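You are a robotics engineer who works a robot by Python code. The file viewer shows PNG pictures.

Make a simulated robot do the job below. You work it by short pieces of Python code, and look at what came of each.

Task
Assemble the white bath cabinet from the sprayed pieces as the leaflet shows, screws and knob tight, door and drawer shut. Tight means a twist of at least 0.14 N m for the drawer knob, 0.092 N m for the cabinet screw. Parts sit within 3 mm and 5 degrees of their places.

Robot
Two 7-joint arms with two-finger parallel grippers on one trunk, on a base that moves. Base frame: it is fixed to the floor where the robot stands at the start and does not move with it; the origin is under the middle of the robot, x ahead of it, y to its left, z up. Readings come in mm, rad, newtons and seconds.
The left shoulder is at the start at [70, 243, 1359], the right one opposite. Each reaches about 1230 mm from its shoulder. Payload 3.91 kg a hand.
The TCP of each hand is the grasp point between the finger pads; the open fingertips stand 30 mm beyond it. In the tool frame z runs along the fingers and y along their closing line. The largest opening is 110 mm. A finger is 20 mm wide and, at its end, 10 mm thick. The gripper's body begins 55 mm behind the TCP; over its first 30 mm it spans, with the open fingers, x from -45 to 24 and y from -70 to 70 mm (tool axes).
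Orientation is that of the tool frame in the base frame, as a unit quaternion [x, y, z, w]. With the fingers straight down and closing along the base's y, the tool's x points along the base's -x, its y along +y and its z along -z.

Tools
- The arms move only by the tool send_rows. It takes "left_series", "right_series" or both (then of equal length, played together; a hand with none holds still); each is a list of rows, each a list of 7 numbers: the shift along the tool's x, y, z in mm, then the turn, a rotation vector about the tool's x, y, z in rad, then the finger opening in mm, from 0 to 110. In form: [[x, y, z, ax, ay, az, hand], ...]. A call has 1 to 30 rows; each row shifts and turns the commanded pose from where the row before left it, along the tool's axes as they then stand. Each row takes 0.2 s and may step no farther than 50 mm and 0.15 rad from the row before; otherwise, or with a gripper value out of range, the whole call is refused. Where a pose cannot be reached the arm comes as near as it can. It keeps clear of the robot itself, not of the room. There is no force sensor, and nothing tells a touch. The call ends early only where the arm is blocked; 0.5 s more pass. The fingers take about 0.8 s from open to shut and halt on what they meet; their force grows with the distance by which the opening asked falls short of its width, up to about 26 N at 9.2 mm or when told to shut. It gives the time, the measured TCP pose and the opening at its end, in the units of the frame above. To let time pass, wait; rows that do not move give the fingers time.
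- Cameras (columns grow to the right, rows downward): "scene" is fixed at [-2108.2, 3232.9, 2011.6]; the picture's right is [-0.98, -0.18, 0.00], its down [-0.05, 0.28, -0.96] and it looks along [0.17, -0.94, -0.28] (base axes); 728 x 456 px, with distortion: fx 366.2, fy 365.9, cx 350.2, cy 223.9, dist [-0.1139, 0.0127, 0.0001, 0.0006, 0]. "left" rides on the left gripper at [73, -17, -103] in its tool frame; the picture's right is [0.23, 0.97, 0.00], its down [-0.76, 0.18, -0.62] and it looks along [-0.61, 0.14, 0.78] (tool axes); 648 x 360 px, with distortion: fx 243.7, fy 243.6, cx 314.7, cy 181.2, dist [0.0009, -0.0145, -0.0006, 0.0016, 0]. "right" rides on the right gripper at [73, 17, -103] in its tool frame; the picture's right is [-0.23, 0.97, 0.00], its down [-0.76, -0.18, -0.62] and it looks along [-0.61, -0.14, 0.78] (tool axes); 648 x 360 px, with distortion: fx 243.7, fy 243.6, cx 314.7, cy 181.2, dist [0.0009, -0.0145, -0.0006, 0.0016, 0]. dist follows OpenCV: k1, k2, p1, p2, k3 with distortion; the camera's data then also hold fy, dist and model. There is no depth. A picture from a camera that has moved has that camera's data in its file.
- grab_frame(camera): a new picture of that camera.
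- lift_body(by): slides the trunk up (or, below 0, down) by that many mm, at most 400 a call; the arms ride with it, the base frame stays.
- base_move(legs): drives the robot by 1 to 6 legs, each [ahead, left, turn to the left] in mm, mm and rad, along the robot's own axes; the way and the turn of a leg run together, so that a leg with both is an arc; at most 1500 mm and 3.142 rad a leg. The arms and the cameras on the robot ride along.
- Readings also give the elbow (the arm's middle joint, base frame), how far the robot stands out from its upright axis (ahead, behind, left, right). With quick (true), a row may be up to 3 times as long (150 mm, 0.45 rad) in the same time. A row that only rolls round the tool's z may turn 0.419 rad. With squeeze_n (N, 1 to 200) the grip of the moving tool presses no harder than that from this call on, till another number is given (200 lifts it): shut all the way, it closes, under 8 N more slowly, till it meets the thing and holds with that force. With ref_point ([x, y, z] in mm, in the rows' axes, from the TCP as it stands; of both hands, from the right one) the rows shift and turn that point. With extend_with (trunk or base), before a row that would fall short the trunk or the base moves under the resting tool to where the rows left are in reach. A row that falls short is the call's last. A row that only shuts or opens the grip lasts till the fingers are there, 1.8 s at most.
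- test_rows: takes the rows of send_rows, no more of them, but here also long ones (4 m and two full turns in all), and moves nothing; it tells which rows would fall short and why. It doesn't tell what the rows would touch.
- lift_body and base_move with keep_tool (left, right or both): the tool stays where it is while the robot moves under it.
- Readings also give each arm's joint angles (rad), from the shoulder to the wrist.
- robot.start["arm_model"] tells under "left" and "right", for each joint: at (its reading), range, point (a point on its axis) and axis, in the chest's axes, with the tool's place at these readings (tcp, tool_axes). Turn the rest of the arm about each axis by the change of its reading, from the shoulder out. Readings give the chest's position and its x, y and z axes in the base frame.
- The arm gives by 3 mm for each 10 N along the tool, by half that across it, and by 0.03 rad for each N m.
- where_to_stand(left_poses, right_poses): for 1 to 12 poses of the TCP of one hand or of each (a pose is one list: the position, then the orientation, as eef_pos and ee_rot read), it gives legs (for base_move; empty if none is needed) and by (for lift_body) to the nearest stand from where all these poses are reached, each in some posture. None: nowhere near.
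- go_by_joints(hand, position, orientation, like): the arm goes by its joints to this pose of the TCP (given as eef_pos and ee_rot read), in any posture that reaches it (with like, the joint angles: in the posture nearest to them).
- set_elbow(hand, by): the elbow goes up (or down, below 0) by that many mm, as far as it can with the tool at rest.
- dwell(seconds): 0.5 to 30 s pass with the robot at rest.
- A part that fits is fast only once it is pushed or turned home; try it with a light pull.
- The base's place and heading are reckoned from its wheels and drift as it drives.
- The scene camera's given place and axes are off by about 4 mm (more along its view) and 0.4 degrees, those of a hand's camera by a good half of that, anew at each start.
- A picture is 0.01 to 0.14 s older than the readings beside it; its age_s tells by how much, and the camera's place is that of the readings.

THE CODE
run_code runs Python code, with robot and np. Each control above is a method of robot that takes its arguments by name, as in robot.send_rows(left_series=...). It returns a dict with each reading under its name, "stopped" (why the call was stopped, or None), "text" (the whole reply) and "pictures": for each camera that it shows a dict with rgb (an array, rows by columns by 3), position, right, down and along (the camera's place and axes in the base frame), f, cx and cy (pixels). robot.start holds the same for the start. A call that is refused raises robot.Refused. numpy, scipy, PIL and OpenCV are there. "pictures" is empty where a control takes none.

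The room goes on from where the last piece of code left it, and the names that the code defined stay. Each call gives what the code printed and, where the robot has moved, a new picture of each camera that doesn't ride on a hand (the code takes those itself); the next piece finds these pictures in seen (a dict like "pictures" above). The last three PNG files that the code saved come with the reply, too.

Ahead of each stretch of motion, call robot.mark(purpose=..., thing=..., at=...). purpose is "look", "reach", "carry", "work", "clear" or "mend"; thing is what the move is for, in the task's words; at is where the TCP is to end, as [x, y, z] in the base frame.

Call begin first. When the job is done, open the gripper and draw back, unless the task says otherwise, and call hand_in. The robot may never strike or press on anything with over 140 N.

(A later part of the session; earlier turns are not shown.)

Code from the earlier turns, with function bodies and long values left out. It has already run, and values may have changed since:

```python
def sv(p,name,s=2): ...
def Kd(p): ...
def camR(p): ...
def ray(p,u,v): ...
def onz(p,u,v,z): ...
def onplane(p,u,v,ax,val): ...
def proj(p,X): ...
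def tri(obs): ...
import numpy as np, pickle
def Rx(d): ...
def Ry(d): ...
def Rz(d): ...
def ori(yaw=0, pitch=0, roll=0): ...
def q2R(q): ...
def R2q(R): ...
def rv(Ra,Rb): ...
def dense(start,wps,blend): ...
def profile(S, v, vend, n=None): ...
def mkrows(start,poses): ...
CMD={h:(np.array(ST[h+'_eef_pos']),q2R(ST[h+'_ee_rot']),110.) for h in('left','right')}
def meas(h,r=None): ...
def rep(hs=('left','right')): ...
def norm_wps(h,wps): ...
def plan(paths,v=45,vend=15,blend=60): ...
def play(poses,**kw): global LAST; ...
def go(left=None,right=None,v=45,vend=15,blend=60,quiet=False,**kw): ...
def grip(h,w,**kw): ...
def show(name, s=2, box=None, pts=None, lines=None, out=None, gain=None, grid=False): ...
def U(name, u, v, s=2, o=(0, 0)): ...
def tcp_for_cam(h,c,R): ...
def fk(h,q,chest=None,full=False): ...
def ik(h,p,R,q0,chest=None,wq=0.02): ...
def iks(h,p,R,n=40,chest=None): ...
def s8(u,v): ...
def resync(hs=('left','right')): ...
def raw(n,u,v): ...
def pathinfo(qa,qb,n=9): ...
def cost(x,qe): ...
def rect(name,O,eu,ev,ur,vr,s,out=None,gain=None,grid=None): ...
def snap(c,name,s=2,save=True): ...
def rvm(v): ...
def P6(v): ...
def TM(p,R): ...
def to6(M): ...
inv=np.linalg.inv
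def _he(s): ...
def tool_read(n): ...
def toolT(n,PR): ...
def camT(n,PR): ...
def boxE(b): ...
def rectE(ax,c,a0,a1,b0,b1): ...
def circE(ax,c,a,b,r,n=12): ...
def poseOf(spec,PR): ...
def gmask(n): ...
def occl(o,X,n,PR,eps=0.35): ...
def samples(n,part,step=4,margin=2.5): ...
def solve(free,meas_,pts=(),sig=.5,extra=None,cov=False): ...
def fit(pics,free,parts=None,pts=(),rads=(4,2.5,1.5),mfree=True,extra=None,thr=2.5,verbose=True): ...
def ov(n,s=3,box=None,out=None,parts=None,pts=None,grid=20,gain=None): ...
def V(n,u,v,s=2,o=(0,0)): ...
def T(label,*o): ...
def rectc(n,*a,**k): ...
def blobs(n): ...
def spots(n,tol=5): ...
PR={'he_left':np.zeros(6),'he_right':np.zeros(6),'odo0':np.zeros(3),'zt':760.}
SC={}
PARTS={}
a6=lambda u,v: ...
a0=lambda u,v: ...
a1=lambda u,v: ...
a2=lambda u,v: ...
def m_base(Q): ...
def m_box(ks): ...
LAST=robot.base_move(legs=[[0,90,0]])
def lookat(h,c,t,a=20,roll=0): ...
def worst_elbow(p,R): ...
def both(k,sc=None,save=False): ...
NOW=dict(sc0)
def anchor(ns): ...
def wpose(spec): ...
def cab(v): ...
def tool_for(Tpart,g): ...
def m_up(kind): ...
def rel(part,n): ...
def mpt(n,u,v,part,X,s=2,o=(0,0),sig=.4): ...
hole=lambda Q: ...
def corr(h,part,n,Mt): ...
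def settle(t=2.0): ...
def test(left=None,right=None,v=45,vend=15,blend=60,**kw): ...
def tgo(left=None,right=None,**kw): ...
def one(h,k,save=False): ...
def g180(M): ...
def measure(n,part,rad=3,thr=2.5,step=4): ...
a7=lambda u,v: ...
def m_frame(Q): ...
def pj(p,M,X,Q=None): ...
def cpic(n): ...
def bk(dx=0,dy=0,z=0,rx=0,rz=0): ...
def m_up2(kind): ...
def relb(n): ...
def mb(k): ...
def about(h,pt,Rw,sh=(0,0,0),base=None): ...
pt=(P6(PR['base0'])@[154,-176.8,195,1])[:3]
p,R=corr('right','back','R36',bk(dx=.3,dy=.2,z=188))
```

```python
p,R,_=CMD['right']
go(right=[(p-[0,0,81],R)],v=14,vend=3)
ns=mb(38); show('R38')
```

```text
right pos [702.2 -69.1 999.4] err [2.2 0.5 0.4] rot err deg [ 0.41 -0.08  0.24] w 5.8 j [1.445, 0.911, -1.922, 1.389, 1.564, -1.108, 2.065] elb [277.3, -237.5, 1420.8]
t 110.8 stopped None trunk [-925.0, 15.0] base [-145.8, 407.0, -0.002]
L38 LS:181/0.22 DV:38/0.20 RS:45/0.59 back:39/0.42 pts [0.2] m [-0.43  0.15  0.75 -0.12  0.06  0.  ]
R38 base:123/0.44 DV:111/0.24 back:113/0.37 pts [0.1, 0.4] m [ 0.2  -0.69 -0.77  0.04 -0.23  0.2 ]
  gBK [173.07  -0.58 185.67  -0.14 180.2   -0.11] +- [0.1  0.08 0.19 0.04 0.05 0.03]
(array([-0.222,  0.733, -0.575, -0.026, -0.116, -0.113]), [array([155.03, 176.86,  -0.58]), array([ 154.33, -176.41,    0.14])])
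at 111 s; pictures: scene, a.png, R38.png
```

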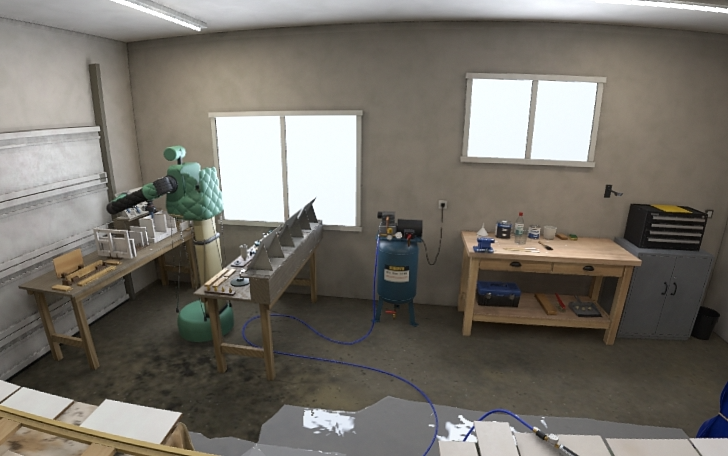

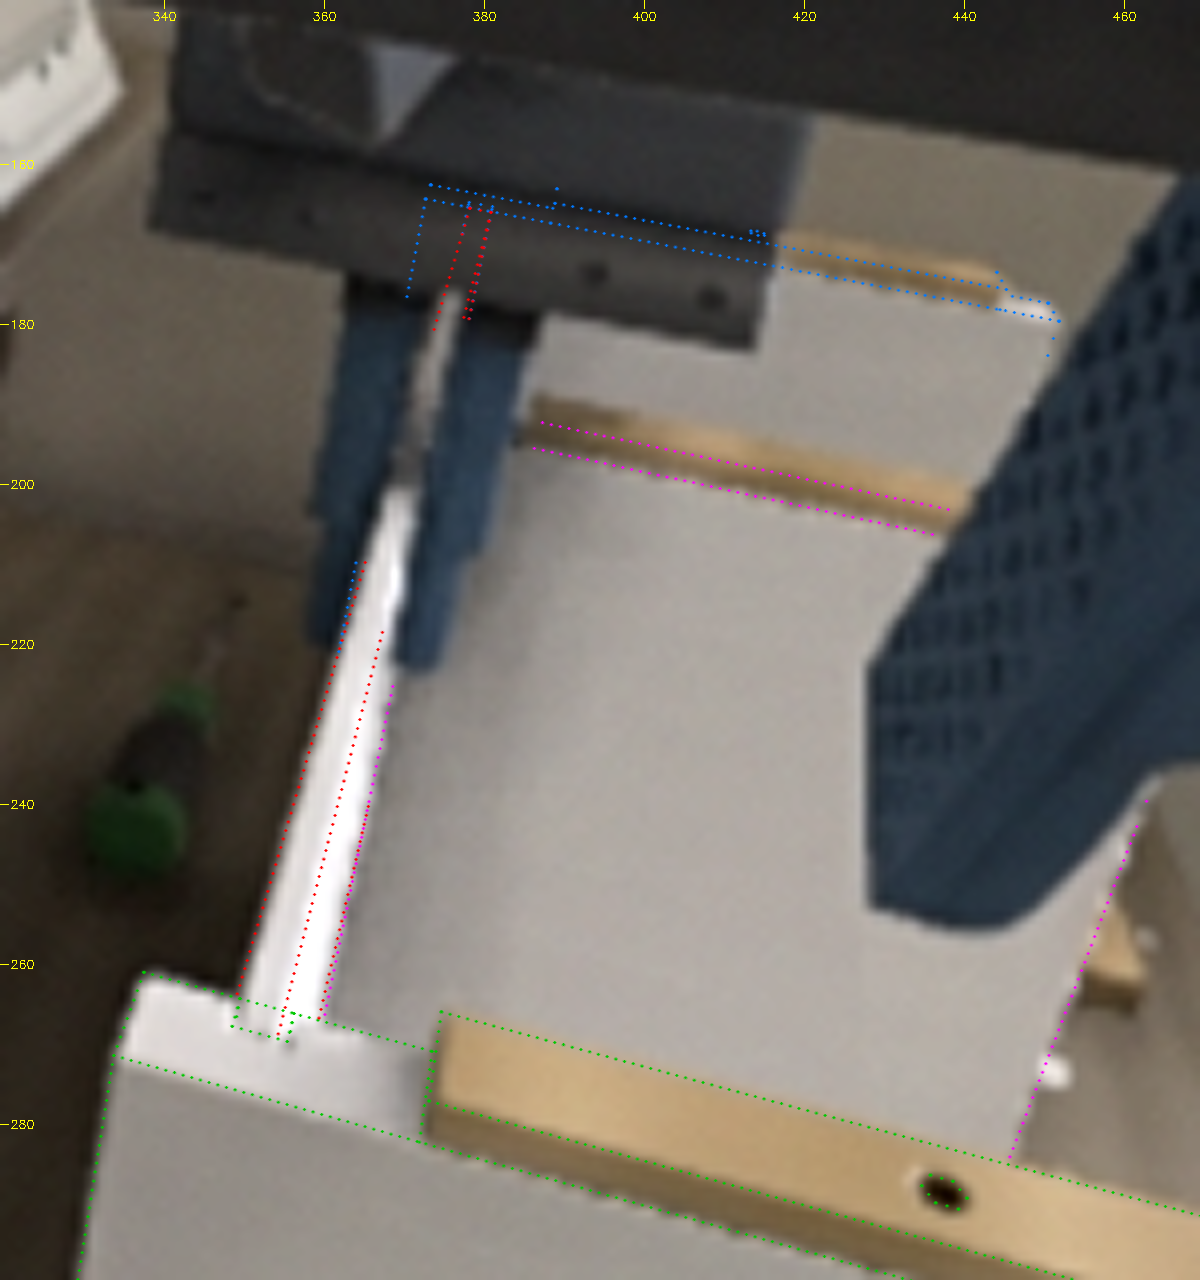

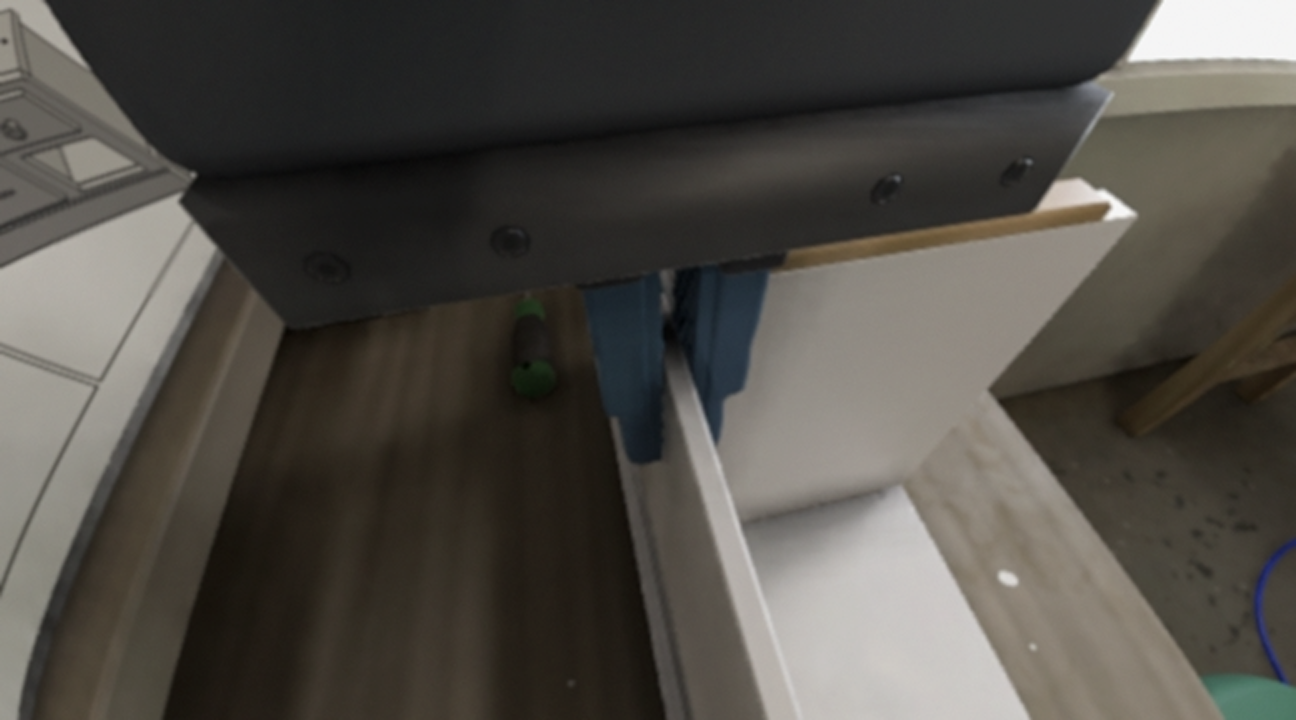

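```python
b19=lambda u,v:V('L19',u,v,5,(250,125))
for uv in [(535,575),(563,590),(515,848),(215,373),(205,635)]: print(uv,onplane(*b19(*uv),1,549.5).round(1))
print(onplane(*V('L6',998,615,5,(0,200)),1,531.7))
PR.update(tW=400.,tD=170.,tT=18.,m0=14.6,m1=135.4,myL=180.,myM=-20.,myR=-180.,mw=15.7,thx=79.5,thr=2.6)
def m_top(Q):
    b=[0,Q['tD'],-Q['tW']/2,Q['tW']/2,0,Q['tT']];E=boxE(b)
    for k in('myL','myM','myR'): E+=rectE(2,0,Q['m0'],Q['m1'],Q[k]-Q['mw']/2,Q[k]+Q['mw']/2)
    for k in('myL','myR'): E+=circE(2,Q['tT'],Q['thx'],Q[k],Q['thr'],6)
    return [b],E
PARTS['top']=m_top
Mtop=TM([635.8,549.5,779.7],np.array([[0,0,1],[-1,0,0],[0,-1,0]]).T); PR['TP1']=to6(Mtop)
for n in SC:
    if 'top0' in SC[n]: del SC[n]['top0']; SC[n]['top']='TP1'
del NOW['top0'];NOW['top']='TP1'
tp=['L0','L1','L2','L6','L7','L8','L9','L18','L19','R19','R24','R25','R30','R31']
res=fit(tp,dict(TP1=[3,3,1,.3,.3,.3],tW=2,tD=2,tT=1,m0=1,m1=1,myM=1,myR=1),parts=['top'],mfree=False,rads=(3,2,1.5))
ov('L19',6,(260,160,420,330),'a.png',parts=['top']);ov('L6',6,(130,240,260,360),'b.png',parts=['top']);
```

```text
(535, 575) [658.8 549.5 915.5]
(563, 590) [647.7 549.5 916.4]
(515, 848) [646.5 549.5 803.7]
(215, 373) [821.7 549.5 916.1]
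(205, 635) [819.3 549.5 784.7]
[455.238 531.7   859.383]
L0 top:103/0.12 pts [0.2, 0.2, 0.1, 0.0] m [ 0.24  0.13 -0.18 -0.02  0.    0.03]
L1 top:82/0.08 pts [0.1, 0.1, 0.1, 0.0] m [-0.15 -0.16 -0.83 -0.02 -0.05  0.  ]
L2 top:104/0.18 pts [0.1, 0.1, 0.1] m [ 0.61  0.26 -0.08  0.07  0.09  0.03]
L6 top:123/0.18 pts [0.2, 0.2, 0.0, 0.2, 0.1, 0.1, 0.2, 0.2] m [-1.07  0.07  0.02  0.03 -0.09 -0.01]
L7 top:173/0.21 pts [0.2, 0.1, 0.1, 0.0, 0.1, 0.0] m [ 0.92  1.8  -1.11  0.08 -0.06  0.05]
L8 top:114/0.06 pts [0.2, 0.1, 0.1] m [-0.19  0.88  1.08 -0.02  0.08  0.04]
L9 top:141/0.10 pts [0.1] m [ 0.81 -0.09  0.2   0.03 -0.06  0.03]
L18 top:125/0.08 pts [0.2, 0.1, 0.1] m [-0.64  0.41 -0.28 -0.01 -0.05 -0.06]
L19 top:189/0.16 pts [0.0] m [0.05 0.54 0.39 0.03 0.1  0.  ]
R19 top:102/0.11 pts [] m [-0.78 -0.74  0.52  0.02 -0.06 -0.03]
R24 top:96/0.13 pts [0.4, 0.1] m [ 0.77  0.11 -0.21 -0.02 -0.11  0.01]
R25 top:108/0.09 pts [] m [ 0.26 -0.55  0.49  0.01 -0.05 -0.01]
R30 top:115/0.15 pts [] m [ 0.66 -0.41 -0.71  0.11 -0.06 -0.01]
R31 top:152/0.27 pts [0.1] m [ 0.09 -1.08  0.    0.08 -0.07  0.05]
  TP1 [635.8  548.95 778.53  69.2  -69.41  69.18] +- [0.33 0.14 0.36 0.05 0.06 0.03]
  tW 399.53 +- [0.6]
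  tD 171.08 +- [0.37]
  tT 17.73 +- [0.06]
  m0 14.57 +- [0.97]
  m1 136.06 +- [0.61]
  myM -20.33 +- [0.39]
  myR -180.07 +- [0.55]
at 111 s; pictures: a.png, b.png
```

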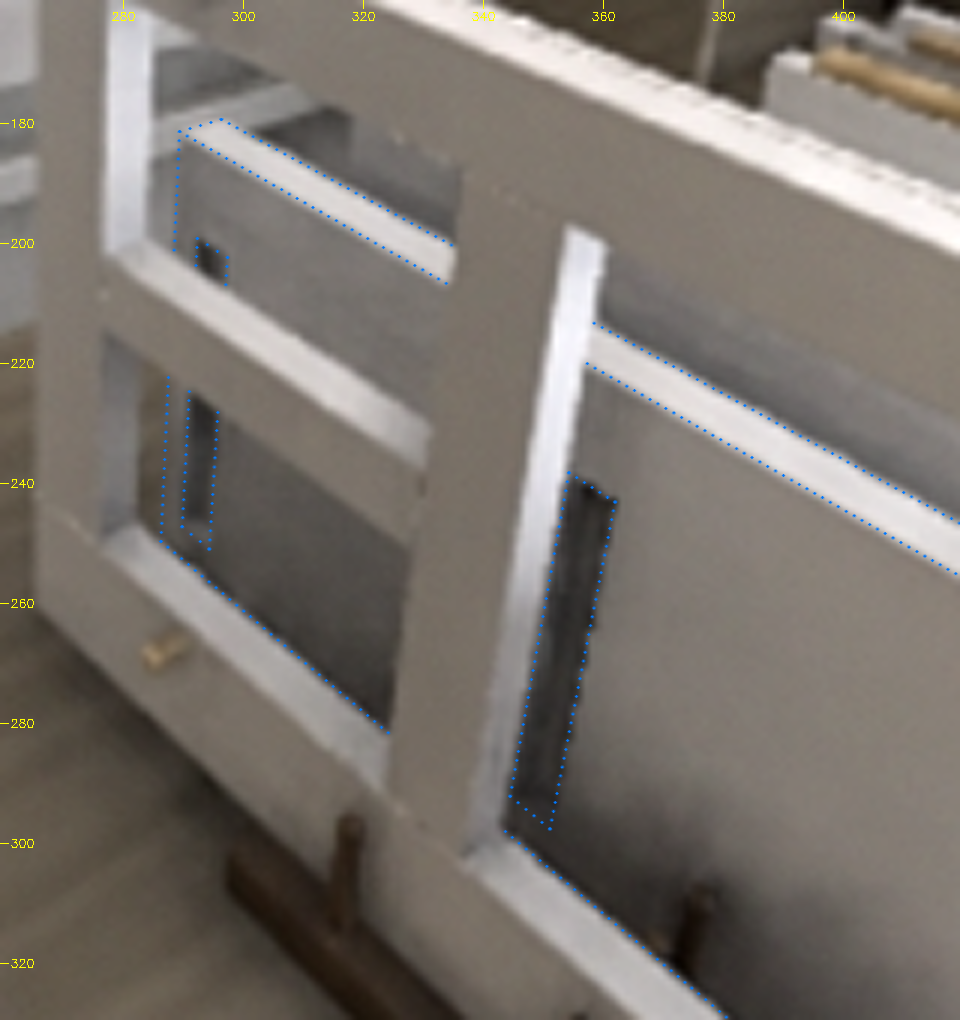

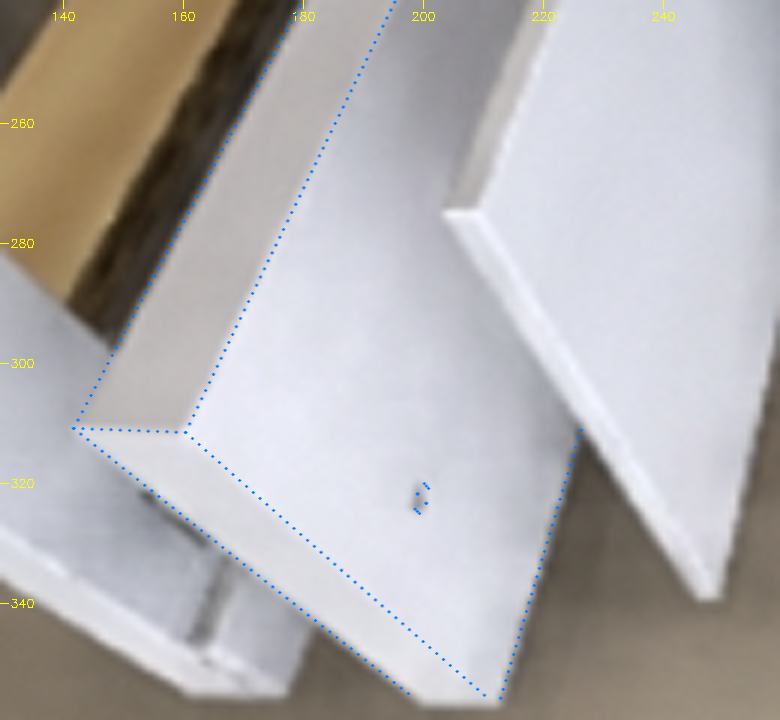

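```python
def Rxz(x,z):
    z=np.array(z,float);z/=np.linalg.norm(z);x=np.array(x,float);x=x-z*(x@z);x/=np.linalg.norm(x);return np.array([x,np.cross(z,x),z]).T
def simq(h,wps,q=None,show_=4):
    P=plan({h:wps})[h]; q=np.array(LAST[h+'_joint angles']) if q is None else q; out=[]
    for i,(p,R,w) in enumerate(P):
        q,e=ik(h,p,R,q,wq=.02); 
        if i%show_==0 or i==len(P)-1: print(i,p.round(),q.round(2),round(e,1),fk(h,q,full=True)[2][3].round())
    return q
Rend=Rxz([0,0,1],[1,0,0]); Rh=Rz(-45)@Rx(-90)@Rend
wl=[([560,330,1130],ori(-70,35)@Rz(20),110),([400,500,1050],Rx(-50)@Ry(25)@Rend,70),([370,540,865],Rend,50),([486,540,865],Rend,50),([476,540,1150],Rend,50),([454,436,1150],Rh,50)]
q=simq('left',wl); print(test(left=wl))
```

```text
0 [ 700.  188. 1120.] [ 1.19  0.2  -1.36  1.32  1.41 -1.1  -0.49] 0.0 [ 428.  711. 1286.]
4 [ 581.  309. 1128.] [ 1.12  0.52 -1.39  1.84  1.16 -1.02 -0.29] 0.0 [ 369.  878. 1275.]
8 [ 508.  385. 1104.] [ 1.08  0.68 -1.5   2.13  0.61 -1.09 -0.28] 0.0 [ 321.  951. 1274.]
12 [ 454.  443. 1077.] [ 1.    0.78 -1.66  2.28 -0.   -1.18 -0.38] 0.0 [ 271.  996. 1258.]
16 [ 402.  498. 1041.] [ 0.9   0.87 -1.83  2.29 -0.63 -1.23 -0.52] 0.0 [ 216. 1033. 1242.]
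20 [383. 523. 942.] [ 0.81  0.77 -1.95  2.1  -0.88 -1.49 -0.82] 0.0 [ 216.  994. 1188.]
24 [444. 540. 866.] [ 0.8   0.66 -1.98  1.81 -0.95 -1.58 -1.01] 0.0 [ 239.  946. 1159.]
28 [ 480.  540. 1025.] [ 0.96  0.77 -1.91  2.08 -0.82 -1.56 -1.19] 0.0 [ 260.  993. 1237.]
32 [ 473.  525. 1150.] [ 1.07  0.86 -1.81  2.32 -0.62 -1.46 -1.15] 0.0 [ 256. 1027. 1291.]
36 [ 466.  492. 1150.] [ 1.02  0.9  -1.73  2.33 -0.56 -1.14 -0.73] 0.0 [ 235. 1044. 1289.]
40 [ 459.  459. 1150.] [ 0.93  0.93 -1.61  2.3  -0.65 -0.8  -0.24] 0.0 [ 210. 1052. 1268.]
44 [ 454.  436. 1150.] [ 0.78  0.91 -1.46  2.25 -0.87 -0.58  0.2 ] 0.0 [ 185. 1046. 1228.]
True
at 111 s; pictures: scene
```

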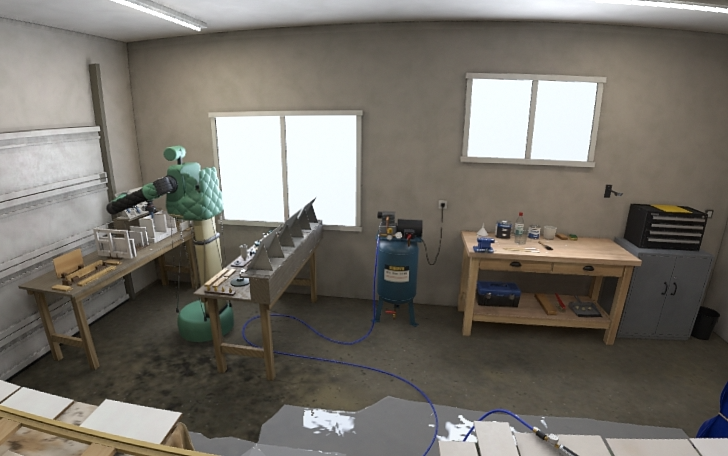

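```python
b6=lambda u,v:('L6',u,v,5,(0,200))
A=T('upper pin tip',a7(506,742),b6(490,353)); T('upper knuckle bottom',a7(550,830),b6(568,425))
print('lower pin',onplane(*V(*a7(689,1025)),1,A[1]),'bottom',onplane(*V(*a7(712,1075)),1,A[1]))
# finger outline in the tool frame (plane x=+10)
def intool(n,u,v,ax,val,s=2,o=(0,0)):
    p,uu,vv=V(n,u,v,s,o);M=inv(toolT(n,PR));oo=(M@np.r_[p['position'],1])[:3];r=M[:3,:3]@ray(p,uu,vv);return (oo+r*(val-oo[ax])/r[ax]).round(1)
for uv in [(728,578),(810,580),(838,475),(880,470),(960,180),(808,150),(995,160),(765,130)]: print(uv,intool('L10',*uv,0,10,5,(200,120)))
for uv in [(300,218),(1063,340),(1172,218),(225,97)]: print(uv,intool('L10',*uv,2,-55))
```

```text
upper pin tip [453.6 579.  991.1] [(-0.1, 0.3), (0.1, -0.3)]
upper knuckle bottom [453.3 580.3 963.2] [(-0.1, 0.6), (0.2, -0.6)]
lower pin [453.926 578.977 871.857] bottom [452.018 578.977 847.728]
(728, 578) [10.  -8.4 28.8]
(810, 580) [ 10.  -17.8  24.8]
(838, 475) [ 10.  -18.3   1.1]
(880, 470) [ 10.  -22.1  -1.4]
(960, 180) [ 10.  -22.1 -41.6]
(808, 150) [ 10.  -11.1 -42. ]
(995, 160) [ 10.  -24.  -44.1]
(765, 130) [ 10.   -7.9 -43.3]
(300, 218) [ 20.6  59.5 -55. ]
(1063, 340) [ 20.  -57.6 -55. ]
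(1172, 218) [-15.1 -84.6 -55. ]
(225, 97) [-15.4 108.9 -55. ]
at 111 s; pictures: none, as the robot has not moved
```

```python
PR['cBK']=to6(inv(P6(PR['base0']))@bk(dx=.2,dy=.2,z=-.4)); NOW['back']=('on','base0','cBK')
Rfr=Rxz([0,-1,0],[1,0,0])
Mh=TM([0,0,0],Rz(45)); Mh[:3,3]=np.array([560,330,1150])-Mh[:3,:3]@[85,0,9]
Gr=TM([45,5,9],Rfr); Mr=Mh@Gr; pre=Mr[:3,3]-Mr[:3,2]*130; print(Mr[:3,3],pre,worst_elbow(pre,Mr[:3,:3]))
p,R,_=CMD['right']
wr=[(p+[0,0,110],R,30),([560,20,1160],ori(-20,15),50),(pre,Mr[:3,:3],50)]
qr=simq('right',wr)
wl=[([560,330,1130],ori(-70,35)@Rz(20),110),([390,500,1050],Rx(-50)@Ry(25)@Rend,60),([375,540.1,868],Rend,27)]
print(test(left=wl,right=wr))
```

```text
[ 528.18   305.251 1150.   ] [ 436.256  213.327 1150.   ] (-338, 505)
0 [ 700.  -70. 1017.] [ 1.46  0.9  -1.92  1.38  1.57 -1.13  2.07] 0.0 [ 284. -246. 1420.]
4 [ 666.  -48. 1121.] [ 1.6   0.99 -1.92  1.61  1.49 -1.24  1.91] 0.0 [ 249. -279. 1470.]
8 [ 606.   -9. 1143.] [ 1.66  1.07 -1.96  1.86  1.32 -1.23  1.6 ] 0.0 [ 216. -301. 1484.]
12 [ 554.   30. 1159.] [ 1.7   1.12 -2.01  2.08  1.08 -1.2   1.34] 0.0 [ 191. -316. 1491.]
16 [ 529.   69. 1157.] [ 1.67  1.11 -2.09  2.25  0.56 -1.21  1.29] 0.0 [ 193. -315. 1481.]
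20 [ 504.  108. 1155.] [ 1.61  1.11 -2.19  2.34  0.01 -1.2   1.18] 0.0 [ 194. -314. 1463.]
24 [ 479.  147. 1153.] [ 1.57  1.1  -2.29  2.36 -0.51 -1.12  1.03] 0.0 [ 193. -314. 1447.]
28 [ 454.  185. 1151.] [ 1.57  1.09 -2.38  2.32 -0.99 -0.96  0.92] 0.0 [ 195. -313. 1445.]
32 [ 436.  213. 1150.] [ 1.6   1.07 -2.44  2.28 -1.3  -0.84  0.88] 0.0 [ 205. -307. 1453.]
True
at 111 s; pictures: scene
```

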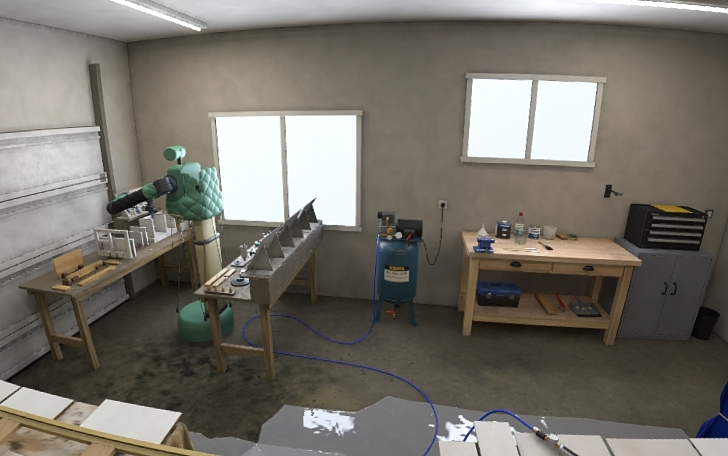

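```python
robot.mark(purpose='clear',thing='back panel',at=(p+[0,0,100]).tolist())
play({'right':[(p+[0,0,.5],R,0),(p+[0,0,.5],R,28),(p+[0,0,.5],R,28)]})
robot.mark(purpose='reach',thing='top board',at=[375,540,868])
tgo(left=wl,right=wr,blend=50)
settle(); ns=both(39,save=True); res=fit(ns,{}); anchor(ns)
```

```text
left pos [375.7 541.2 870.2] err [0.7 1.1 2.2] rot err deg [-0.16  0.24 -0.16] w 27.1 j [0.784, 0.658, -2.065, 1.894, -0.991, -1.709, -1.033] elb [227.1, 952.8, 1151.7]
right pos [ 436.   213.3 1149.1] err [-0.3 -0.  -0.9] rot err deg [0.32 0.13 0.03] w 49.8 j [1.335, 1.182, -2.124, 2.278, -1.347, -0.686, 0.843] elb [144.1, -323.4, 1405.5]
t 120.0 stopped None trunk [-925.0, 15.0] base [-145.8, 407.0, -0.002]
L39 base:73/0.51 LS:62/0.26 shelf:140/0.36 door0:122/0.27 frame:214/0.38 top:241/0.24 pts [0.5, 0.5, 1.8] m [-1.14 -1.05  1.63 -0.07  0.12 -0.1 ]
R39 frame:221/0.31 top:177/0.39 pts [] m [ 0.46 -0.43  1.61 -0.02  0.04 -0.11]
left true-cmd [1.37 0.83 1.03] [-0.33  0.26 -0.31]
right true-cmd [ 1.05  1.01 -0.29] [0.1  0.01 0.05]
at 120 s; pictures: scene, L39.png, R39.png
```

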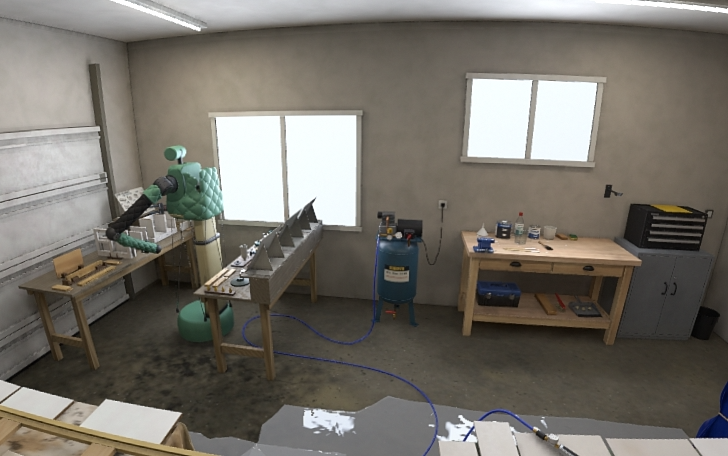

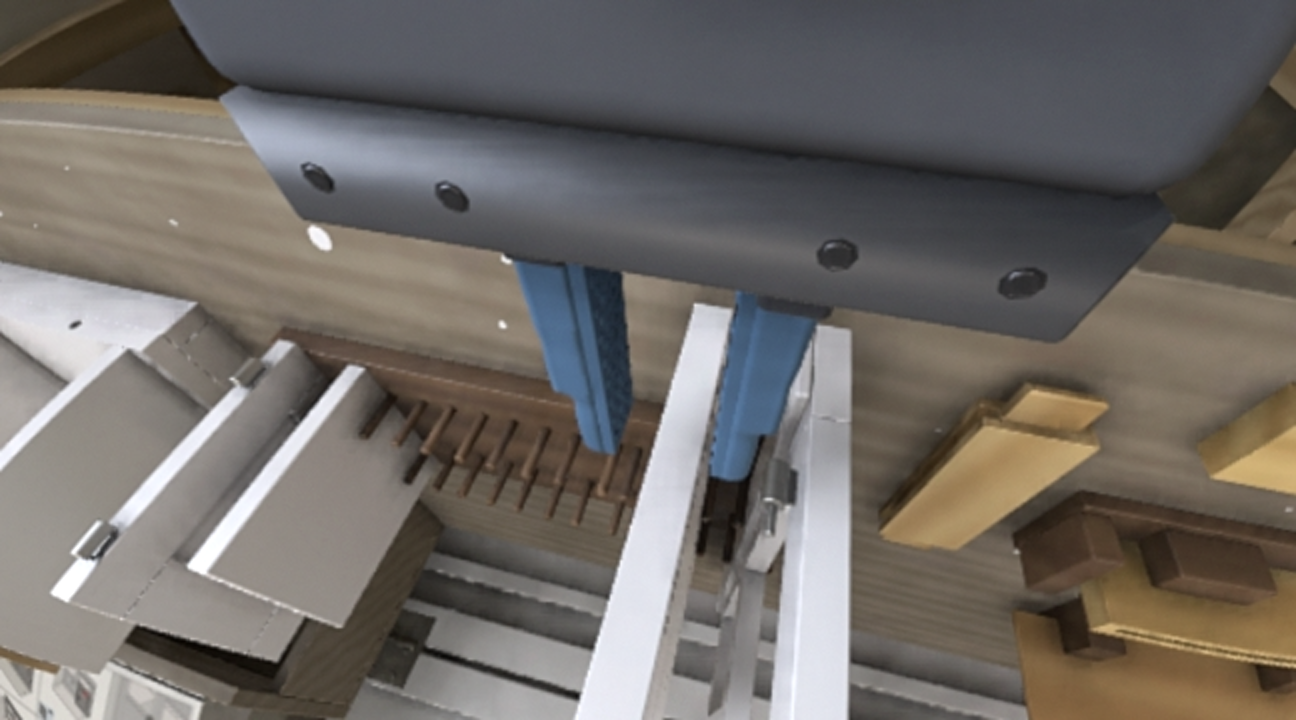

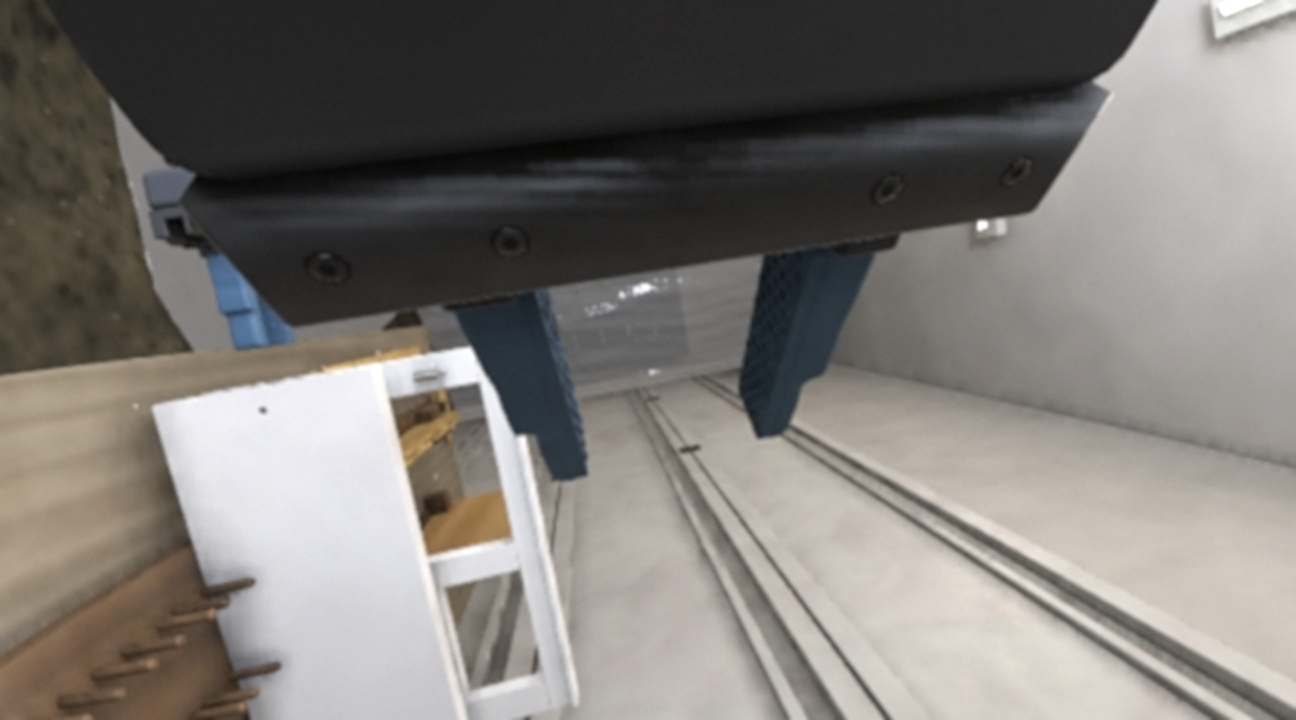

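```python
Mt=P6(PR['TP1']); c=(Mt@[87,PR['tW']/2-52,PR['tT']/2,1])[:3]; print(c)
Rg=Rz(-0.1)@Rend
robot.mark(purpose='reach',thing='top board',at=c.tolist())
go(left=[([400,c[1],c[2]],Rg,27),(c,Rg,27)],v=22,vend=5,blend=10,quiet=True); grip('left',0); settle()
ns=both(40,save=True); res=fit(ns,{},parts=[k for k in NOW if k!='top'])
PR['gTL']=to6(inv(toolT('L40',PR))@P6(PR['TP1'])); print(PR['gTL'])
NOW['top']=('held','left','gTL')
for n in ns: SC[n]['top']=('tool','L40','gTL')
res=fit(ns,dict(gTL=[1,1,1,.5,.5,.5]))
```

```text
[487.961 540.362 865.431]
left pos [485.7 540.2 867.1] err [-2.3 -0.2  1.7] rot err deg [ 0.24 -0.    0.02] w 17.6 j [0.866, 0.627, -2.012, 1.759, -0.894, -1.567, -0.981] elb [263.4, 936.7, 1171.5]
t 122.9 stopped None trunk [-925.0, 15.0] base [-145.8, 407.0, -0.002]
L40 base:38/0.42 shelf:196/0.21 door0:85/0.24 frame:279/0.48 pts [0.8] m [-0.89 -1.17  0.44 -0.05  0.17  0.06]
R40 frame:215/0.27 pts [] m [ 0.24 -0.75  0.18 -0.06  0.17  0.09]
[-88.058  -8.498 149.535 -90.081   0.014  -0.2  ]
L40 base:38/0.43 shelf:196/0.21 door0:85/0.24 frame:280/0.48 top:257/0.41 pts [0.8] m [-0.77 -1.15  0.39 -0.04  0.15  0.07]
R40 frame:163/0.28 top:170/0.31 pts [] m [ 0.47 -0.77  0.15 -0.03  0.1  -0.01]
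  gTL [-88.51  -9.07 148.32 -89.98  -0.24   0.06] +- [0.3  0.17 0.32 0.04 0.11 0.11]
at 123 s; pictures: scene, L40.png, R40.png
```

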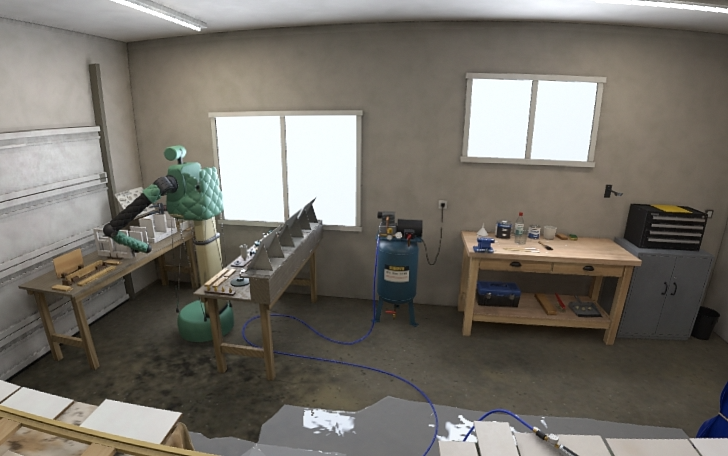

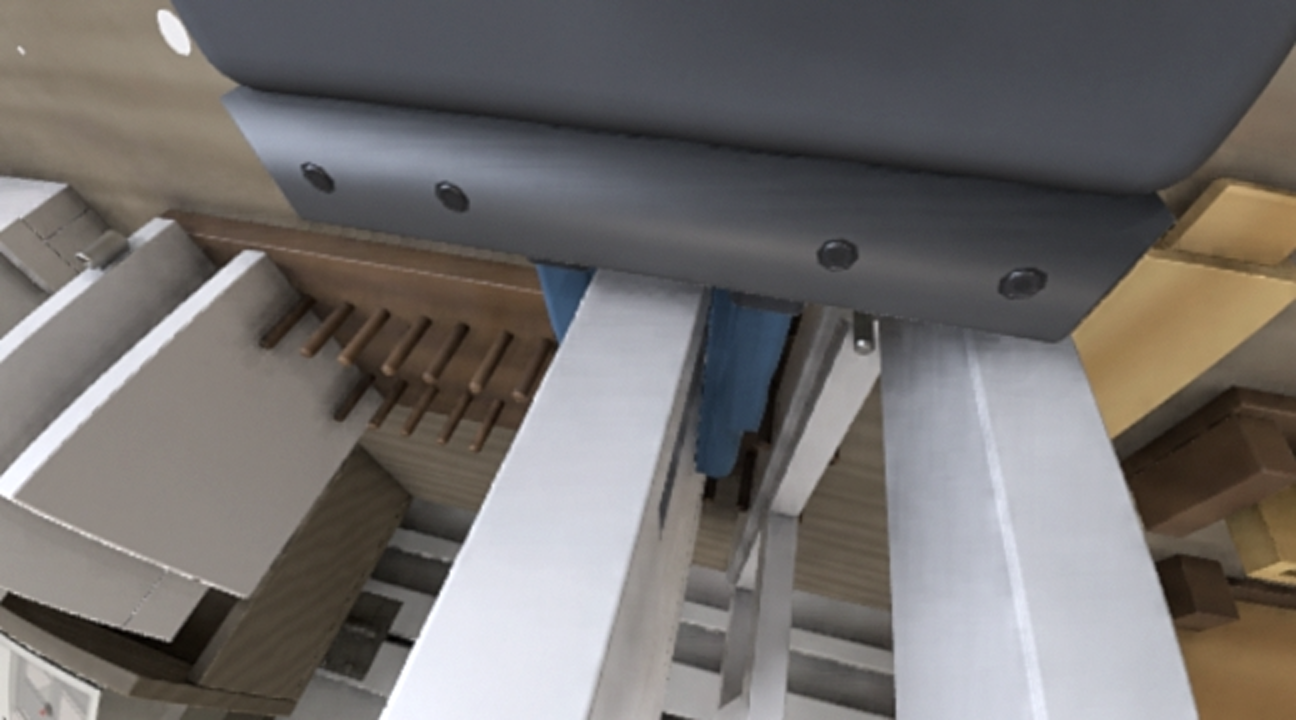

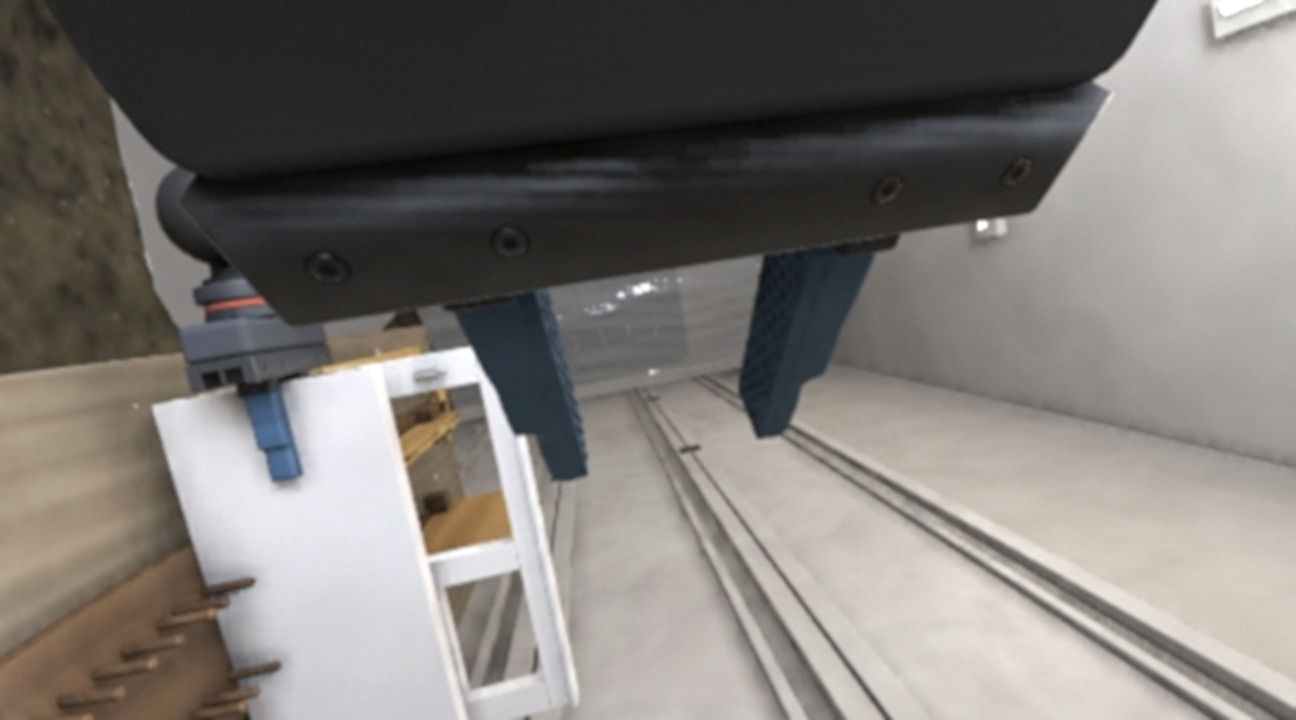

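```python
p,R,_=CMD['left']
robot.mark(purpose='carry',thing='top board',at=[454,436,1150])
go(left=[(p+[-10,0,25],Ry(-1.5)@R)],v=7,vend=4); settle(3)
ns=both(41,save=True); res=fit(ns,dict(gTL=[2,1,2,.5,3,.5]),rads=(8,5,3,2,1.5)); print(to6(inv(P6(PR['TP1']))@poseOf(SC['L41']['top'],PR)))
```

```text
left pos [476.2 540.8 890.8] err [-1.8  0.4  0.4] rot err deg [ 0.08 -0.28  0.02] w 17.7 j [0.881, 0.644, -2.019, 1.815, -0.916, -1.607, -1.005] elb [264.7, 945.0, 1182.2]
t 124.8 stopped None trunk [-925.0, 15.0] base [-145.8, 407.0, -0.002]
L41 base:48/0.40 LS:18/0.31 shelf:183/0.27 door0:110/0.27 frame:299/0.41 top:224/0.47 pts [0.4, 0.7] m [-0.5  -1.06  0.68 -0.11  0.08  0.06]
R41 frame:117/0.25 top:93/0.87 pts [] m [-0.09 -0.19  1.57  0.03  0.15  0.03]
  gTL [-93.35  -8.96 148.9  -89.92  -1.8   -1.69] +- [0.5  0.21 0.5  0.04 0.17 0.16]
[24.141  7.6   -0.627  0.19  -0.047 -0.369]
at 125 s; pictures: scene, L41.png, R41.png
```

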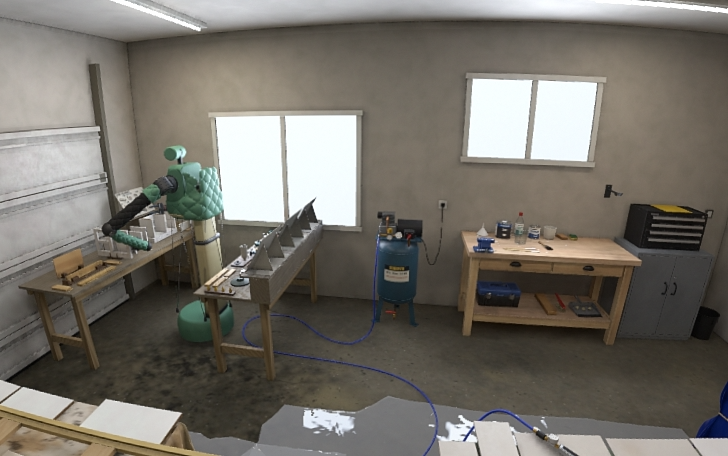

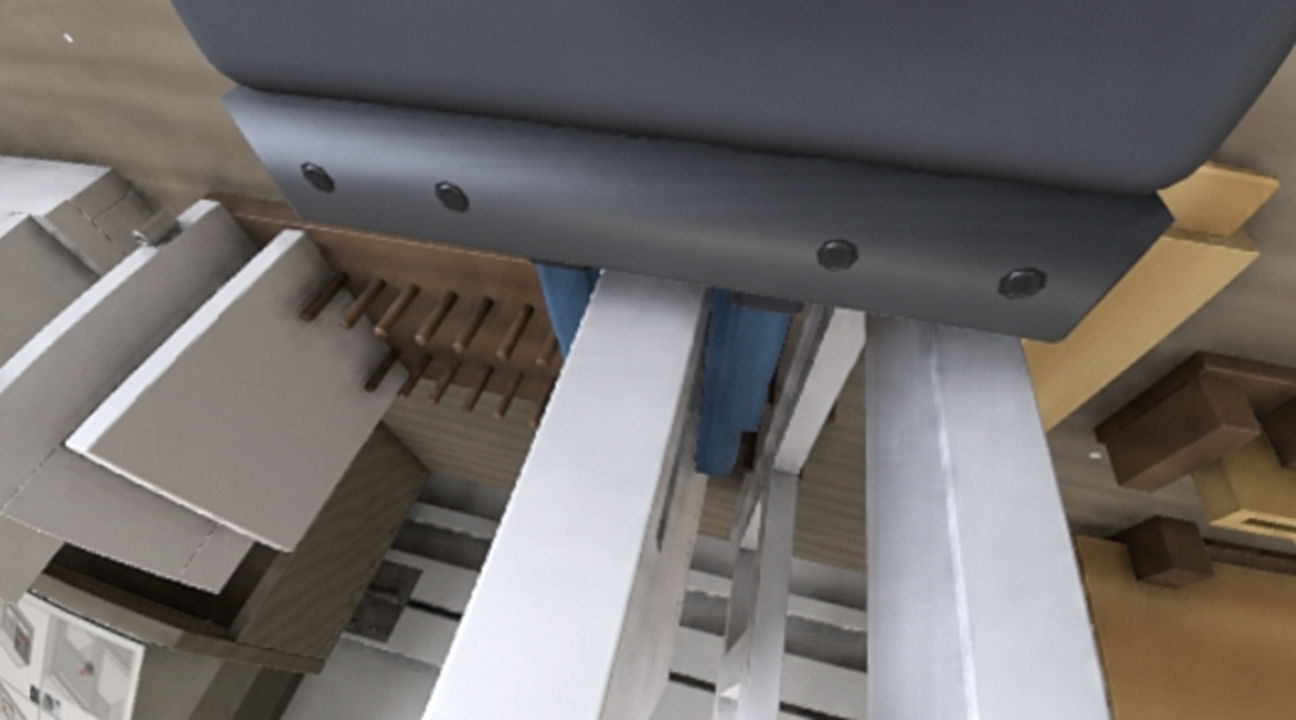

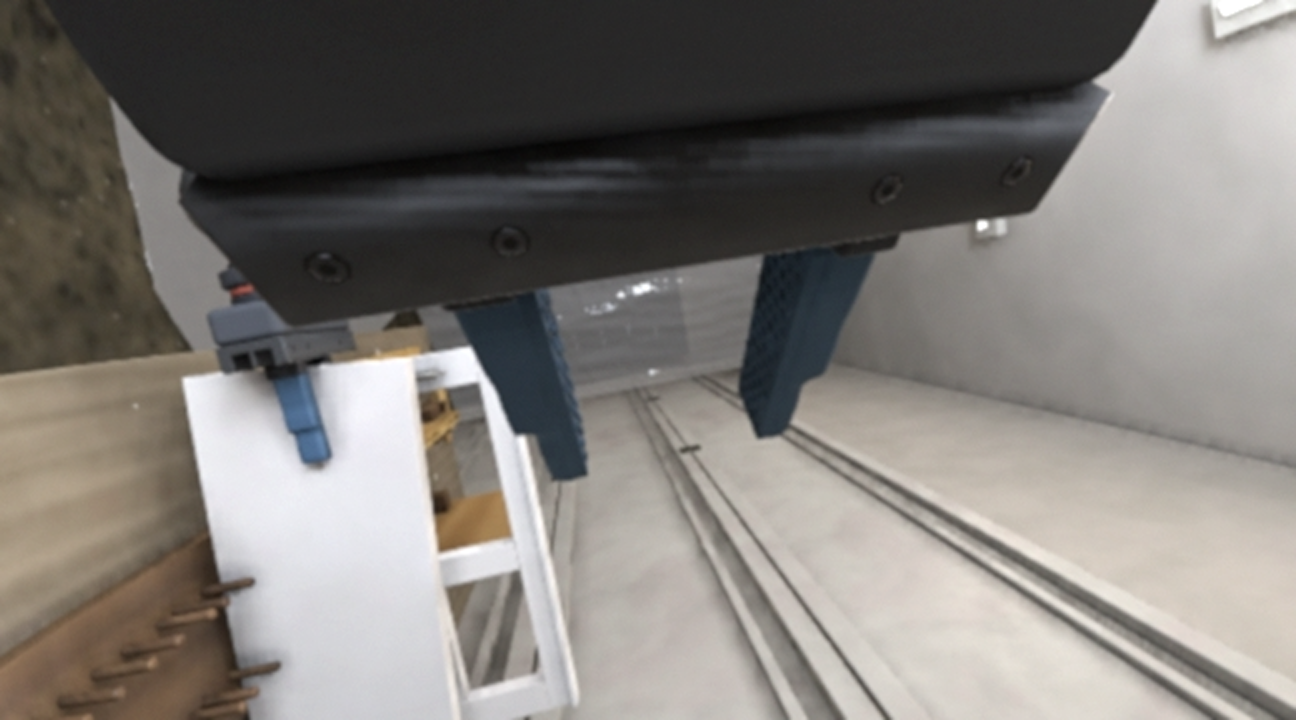

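```python
pts=[mpt('R41',184,378,'top',lambda Q:[0,Q['tW']/2,Q['tT']]),mpt('R41',413,357,'top',lambda Q:[Q['tD'],Q['tW']/2,0])]
solve(dict(gTL=[10,.3,10,.2,8,8]),[],[q[:3]+(.2,) for q in pts]); print(PR['gTL'])
def regrasp_free(key,ns,piv,ax,sd):
    pass
res=fit(ns,dict(gTL=[3,1,3,.5,3,3]),rads=(8,5,3,2,1.5),pts=pts); print(to6(inv(P6(PR['TP1']))@poseOf(SC['L41']['top'],PR)))
ov('R41',5,(60,150,300,360),'a.png');ov('L41',3,(100,120,500,360),'b.png');
```

```text
[-102.889   -8.957  138.697  -89.916   -7.832   -3.163]
L41 base:48/0.41 LS:18/0.32 shelf:183/0.27 door0:110/0.27 frame:299/0.40 top:127/0.25 pts [0.4, 0.7] m [-0.53 -1.08  0.71 -0.12  0.08  0.06]
R41 frame:137/0.25 top:155/0.38 pts [2.0, 0.4] m [ 0.53 -1.05  1.31 -0.08  0.09  0.03]
  gTL [-106.22   -7.72  135.93  -89.3    -6.22   -5.62] +- [0.38 0.26 0.45 0.04 0.16 0.16]
[10.836 20.098  0.649  0.686 -0.346 -5.688]
at 125 s; pictures: a.png, b.png
```

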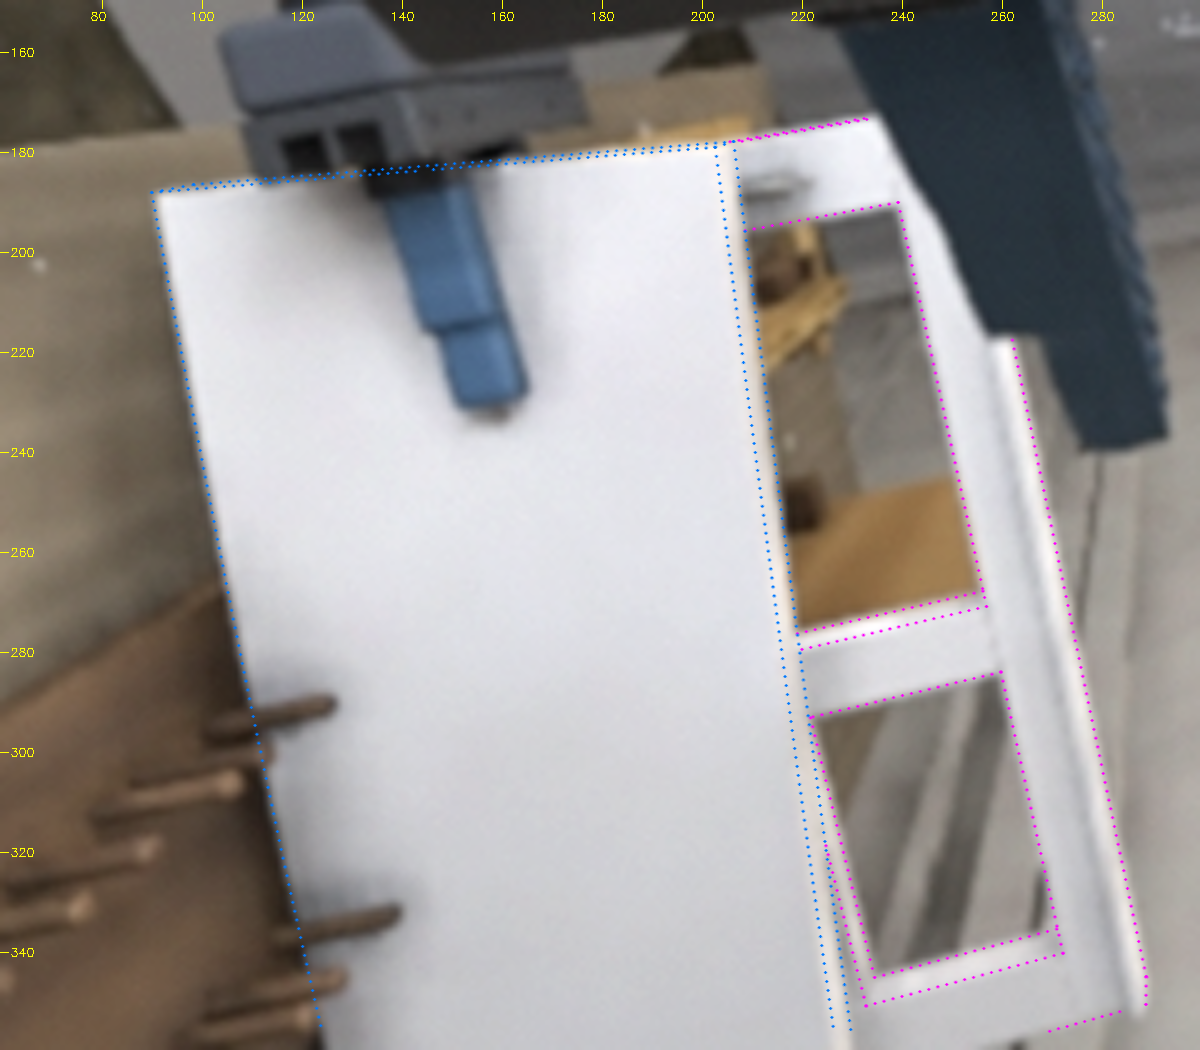

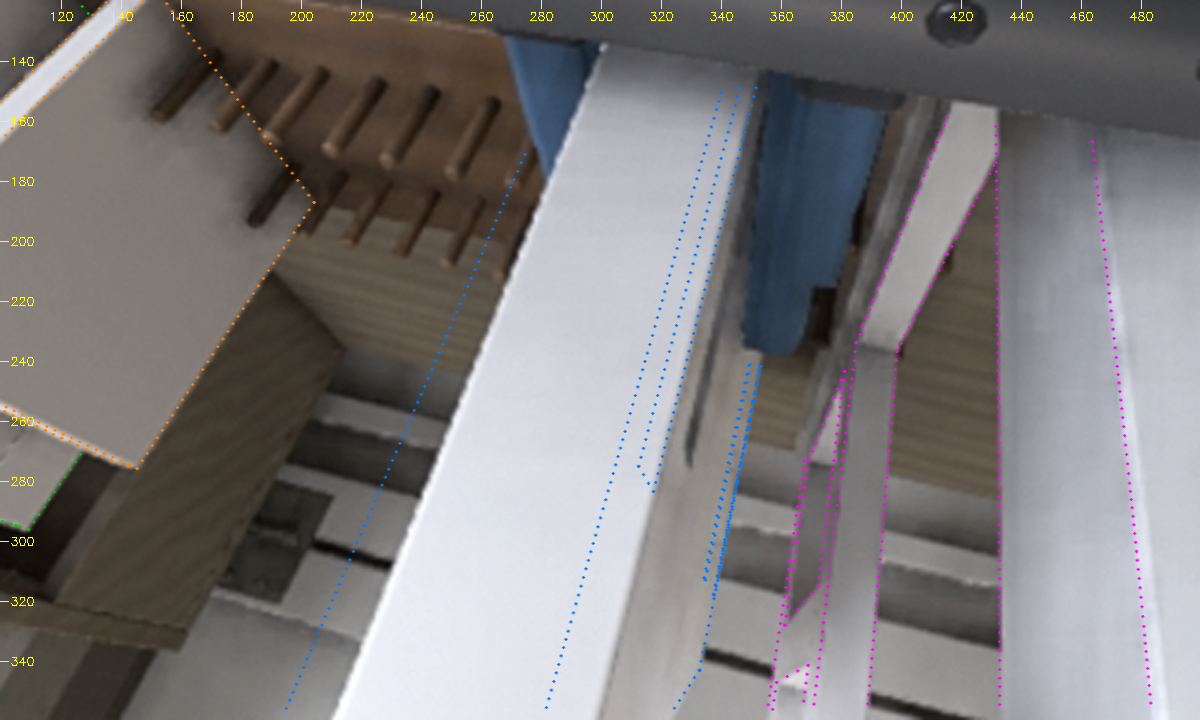

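```python
PR['gTL']=np.array([-88.51,-9.07,148.32,-89.98,-0.24,0.06]); PR['slip']=np.array([0,0,0,0,-7.,0])
def slipspec(n): return ('fn',lambda Q:toolT(n,Q)@P6(Q['slip'])@P6(Q['gTL']))
for n in ns: SC[n]['top']=slipspec('L41')
solve(dict(slip=[10,0,10,0,8,0]),[],[q[:3]+(.2,) for q in pts]); print(PR['slip'])
res=fit(ns,dict(slip=[3,0,3,0,3,0]),rads=(8,5,3,2,1.5),pts=pts); print(to6(inv(P6(PR['TP1']))@poseOf(SC['L41']['top'],PR)))
G=P6(PR['slip'])@P6(PR['gTL']); print([(G@[x,PR['tW']/2,9,1])[:3].round(1) for x in (0,43,88,170)])
ov('R41',8,(90,140,230,260),'a.png');ov('L41',3,(100,120,500,360),'b.png');
```

```text
[ 0.355  0.     1.744  0.    -7.15   0.   ]
L41 base:48/0.39 LS:18/0.33 shelf:183/0.28 door0:110/0.27 frame:298/0.42 top:233/0.34 pts [0.5, 0.6] m [-0.39 -1.12  0.77 -0.13  0.07  0.07]
R41 frame:155/0.26 top:153/0.24 pts [1.7, 0.9] m [ 0.5  -0.53  0.66 -0.03  0.11  0.01]
  slip [-1.75  0.   -0.07  0.   -7.14  0.  ] +- [0.23 0.14 0.1 ]
[ 9.168 19.847 -0.728  0.12  -0.174 -5.406]
[array([-82.8,  -0. , -62.1]), array([-40.2,   0.1, -56.6]), array([  4.5,   0.3, -51. ]), array([ 85.8,   0.6, -40.6])]
at 125 s; pictures: a.png, b.png
```

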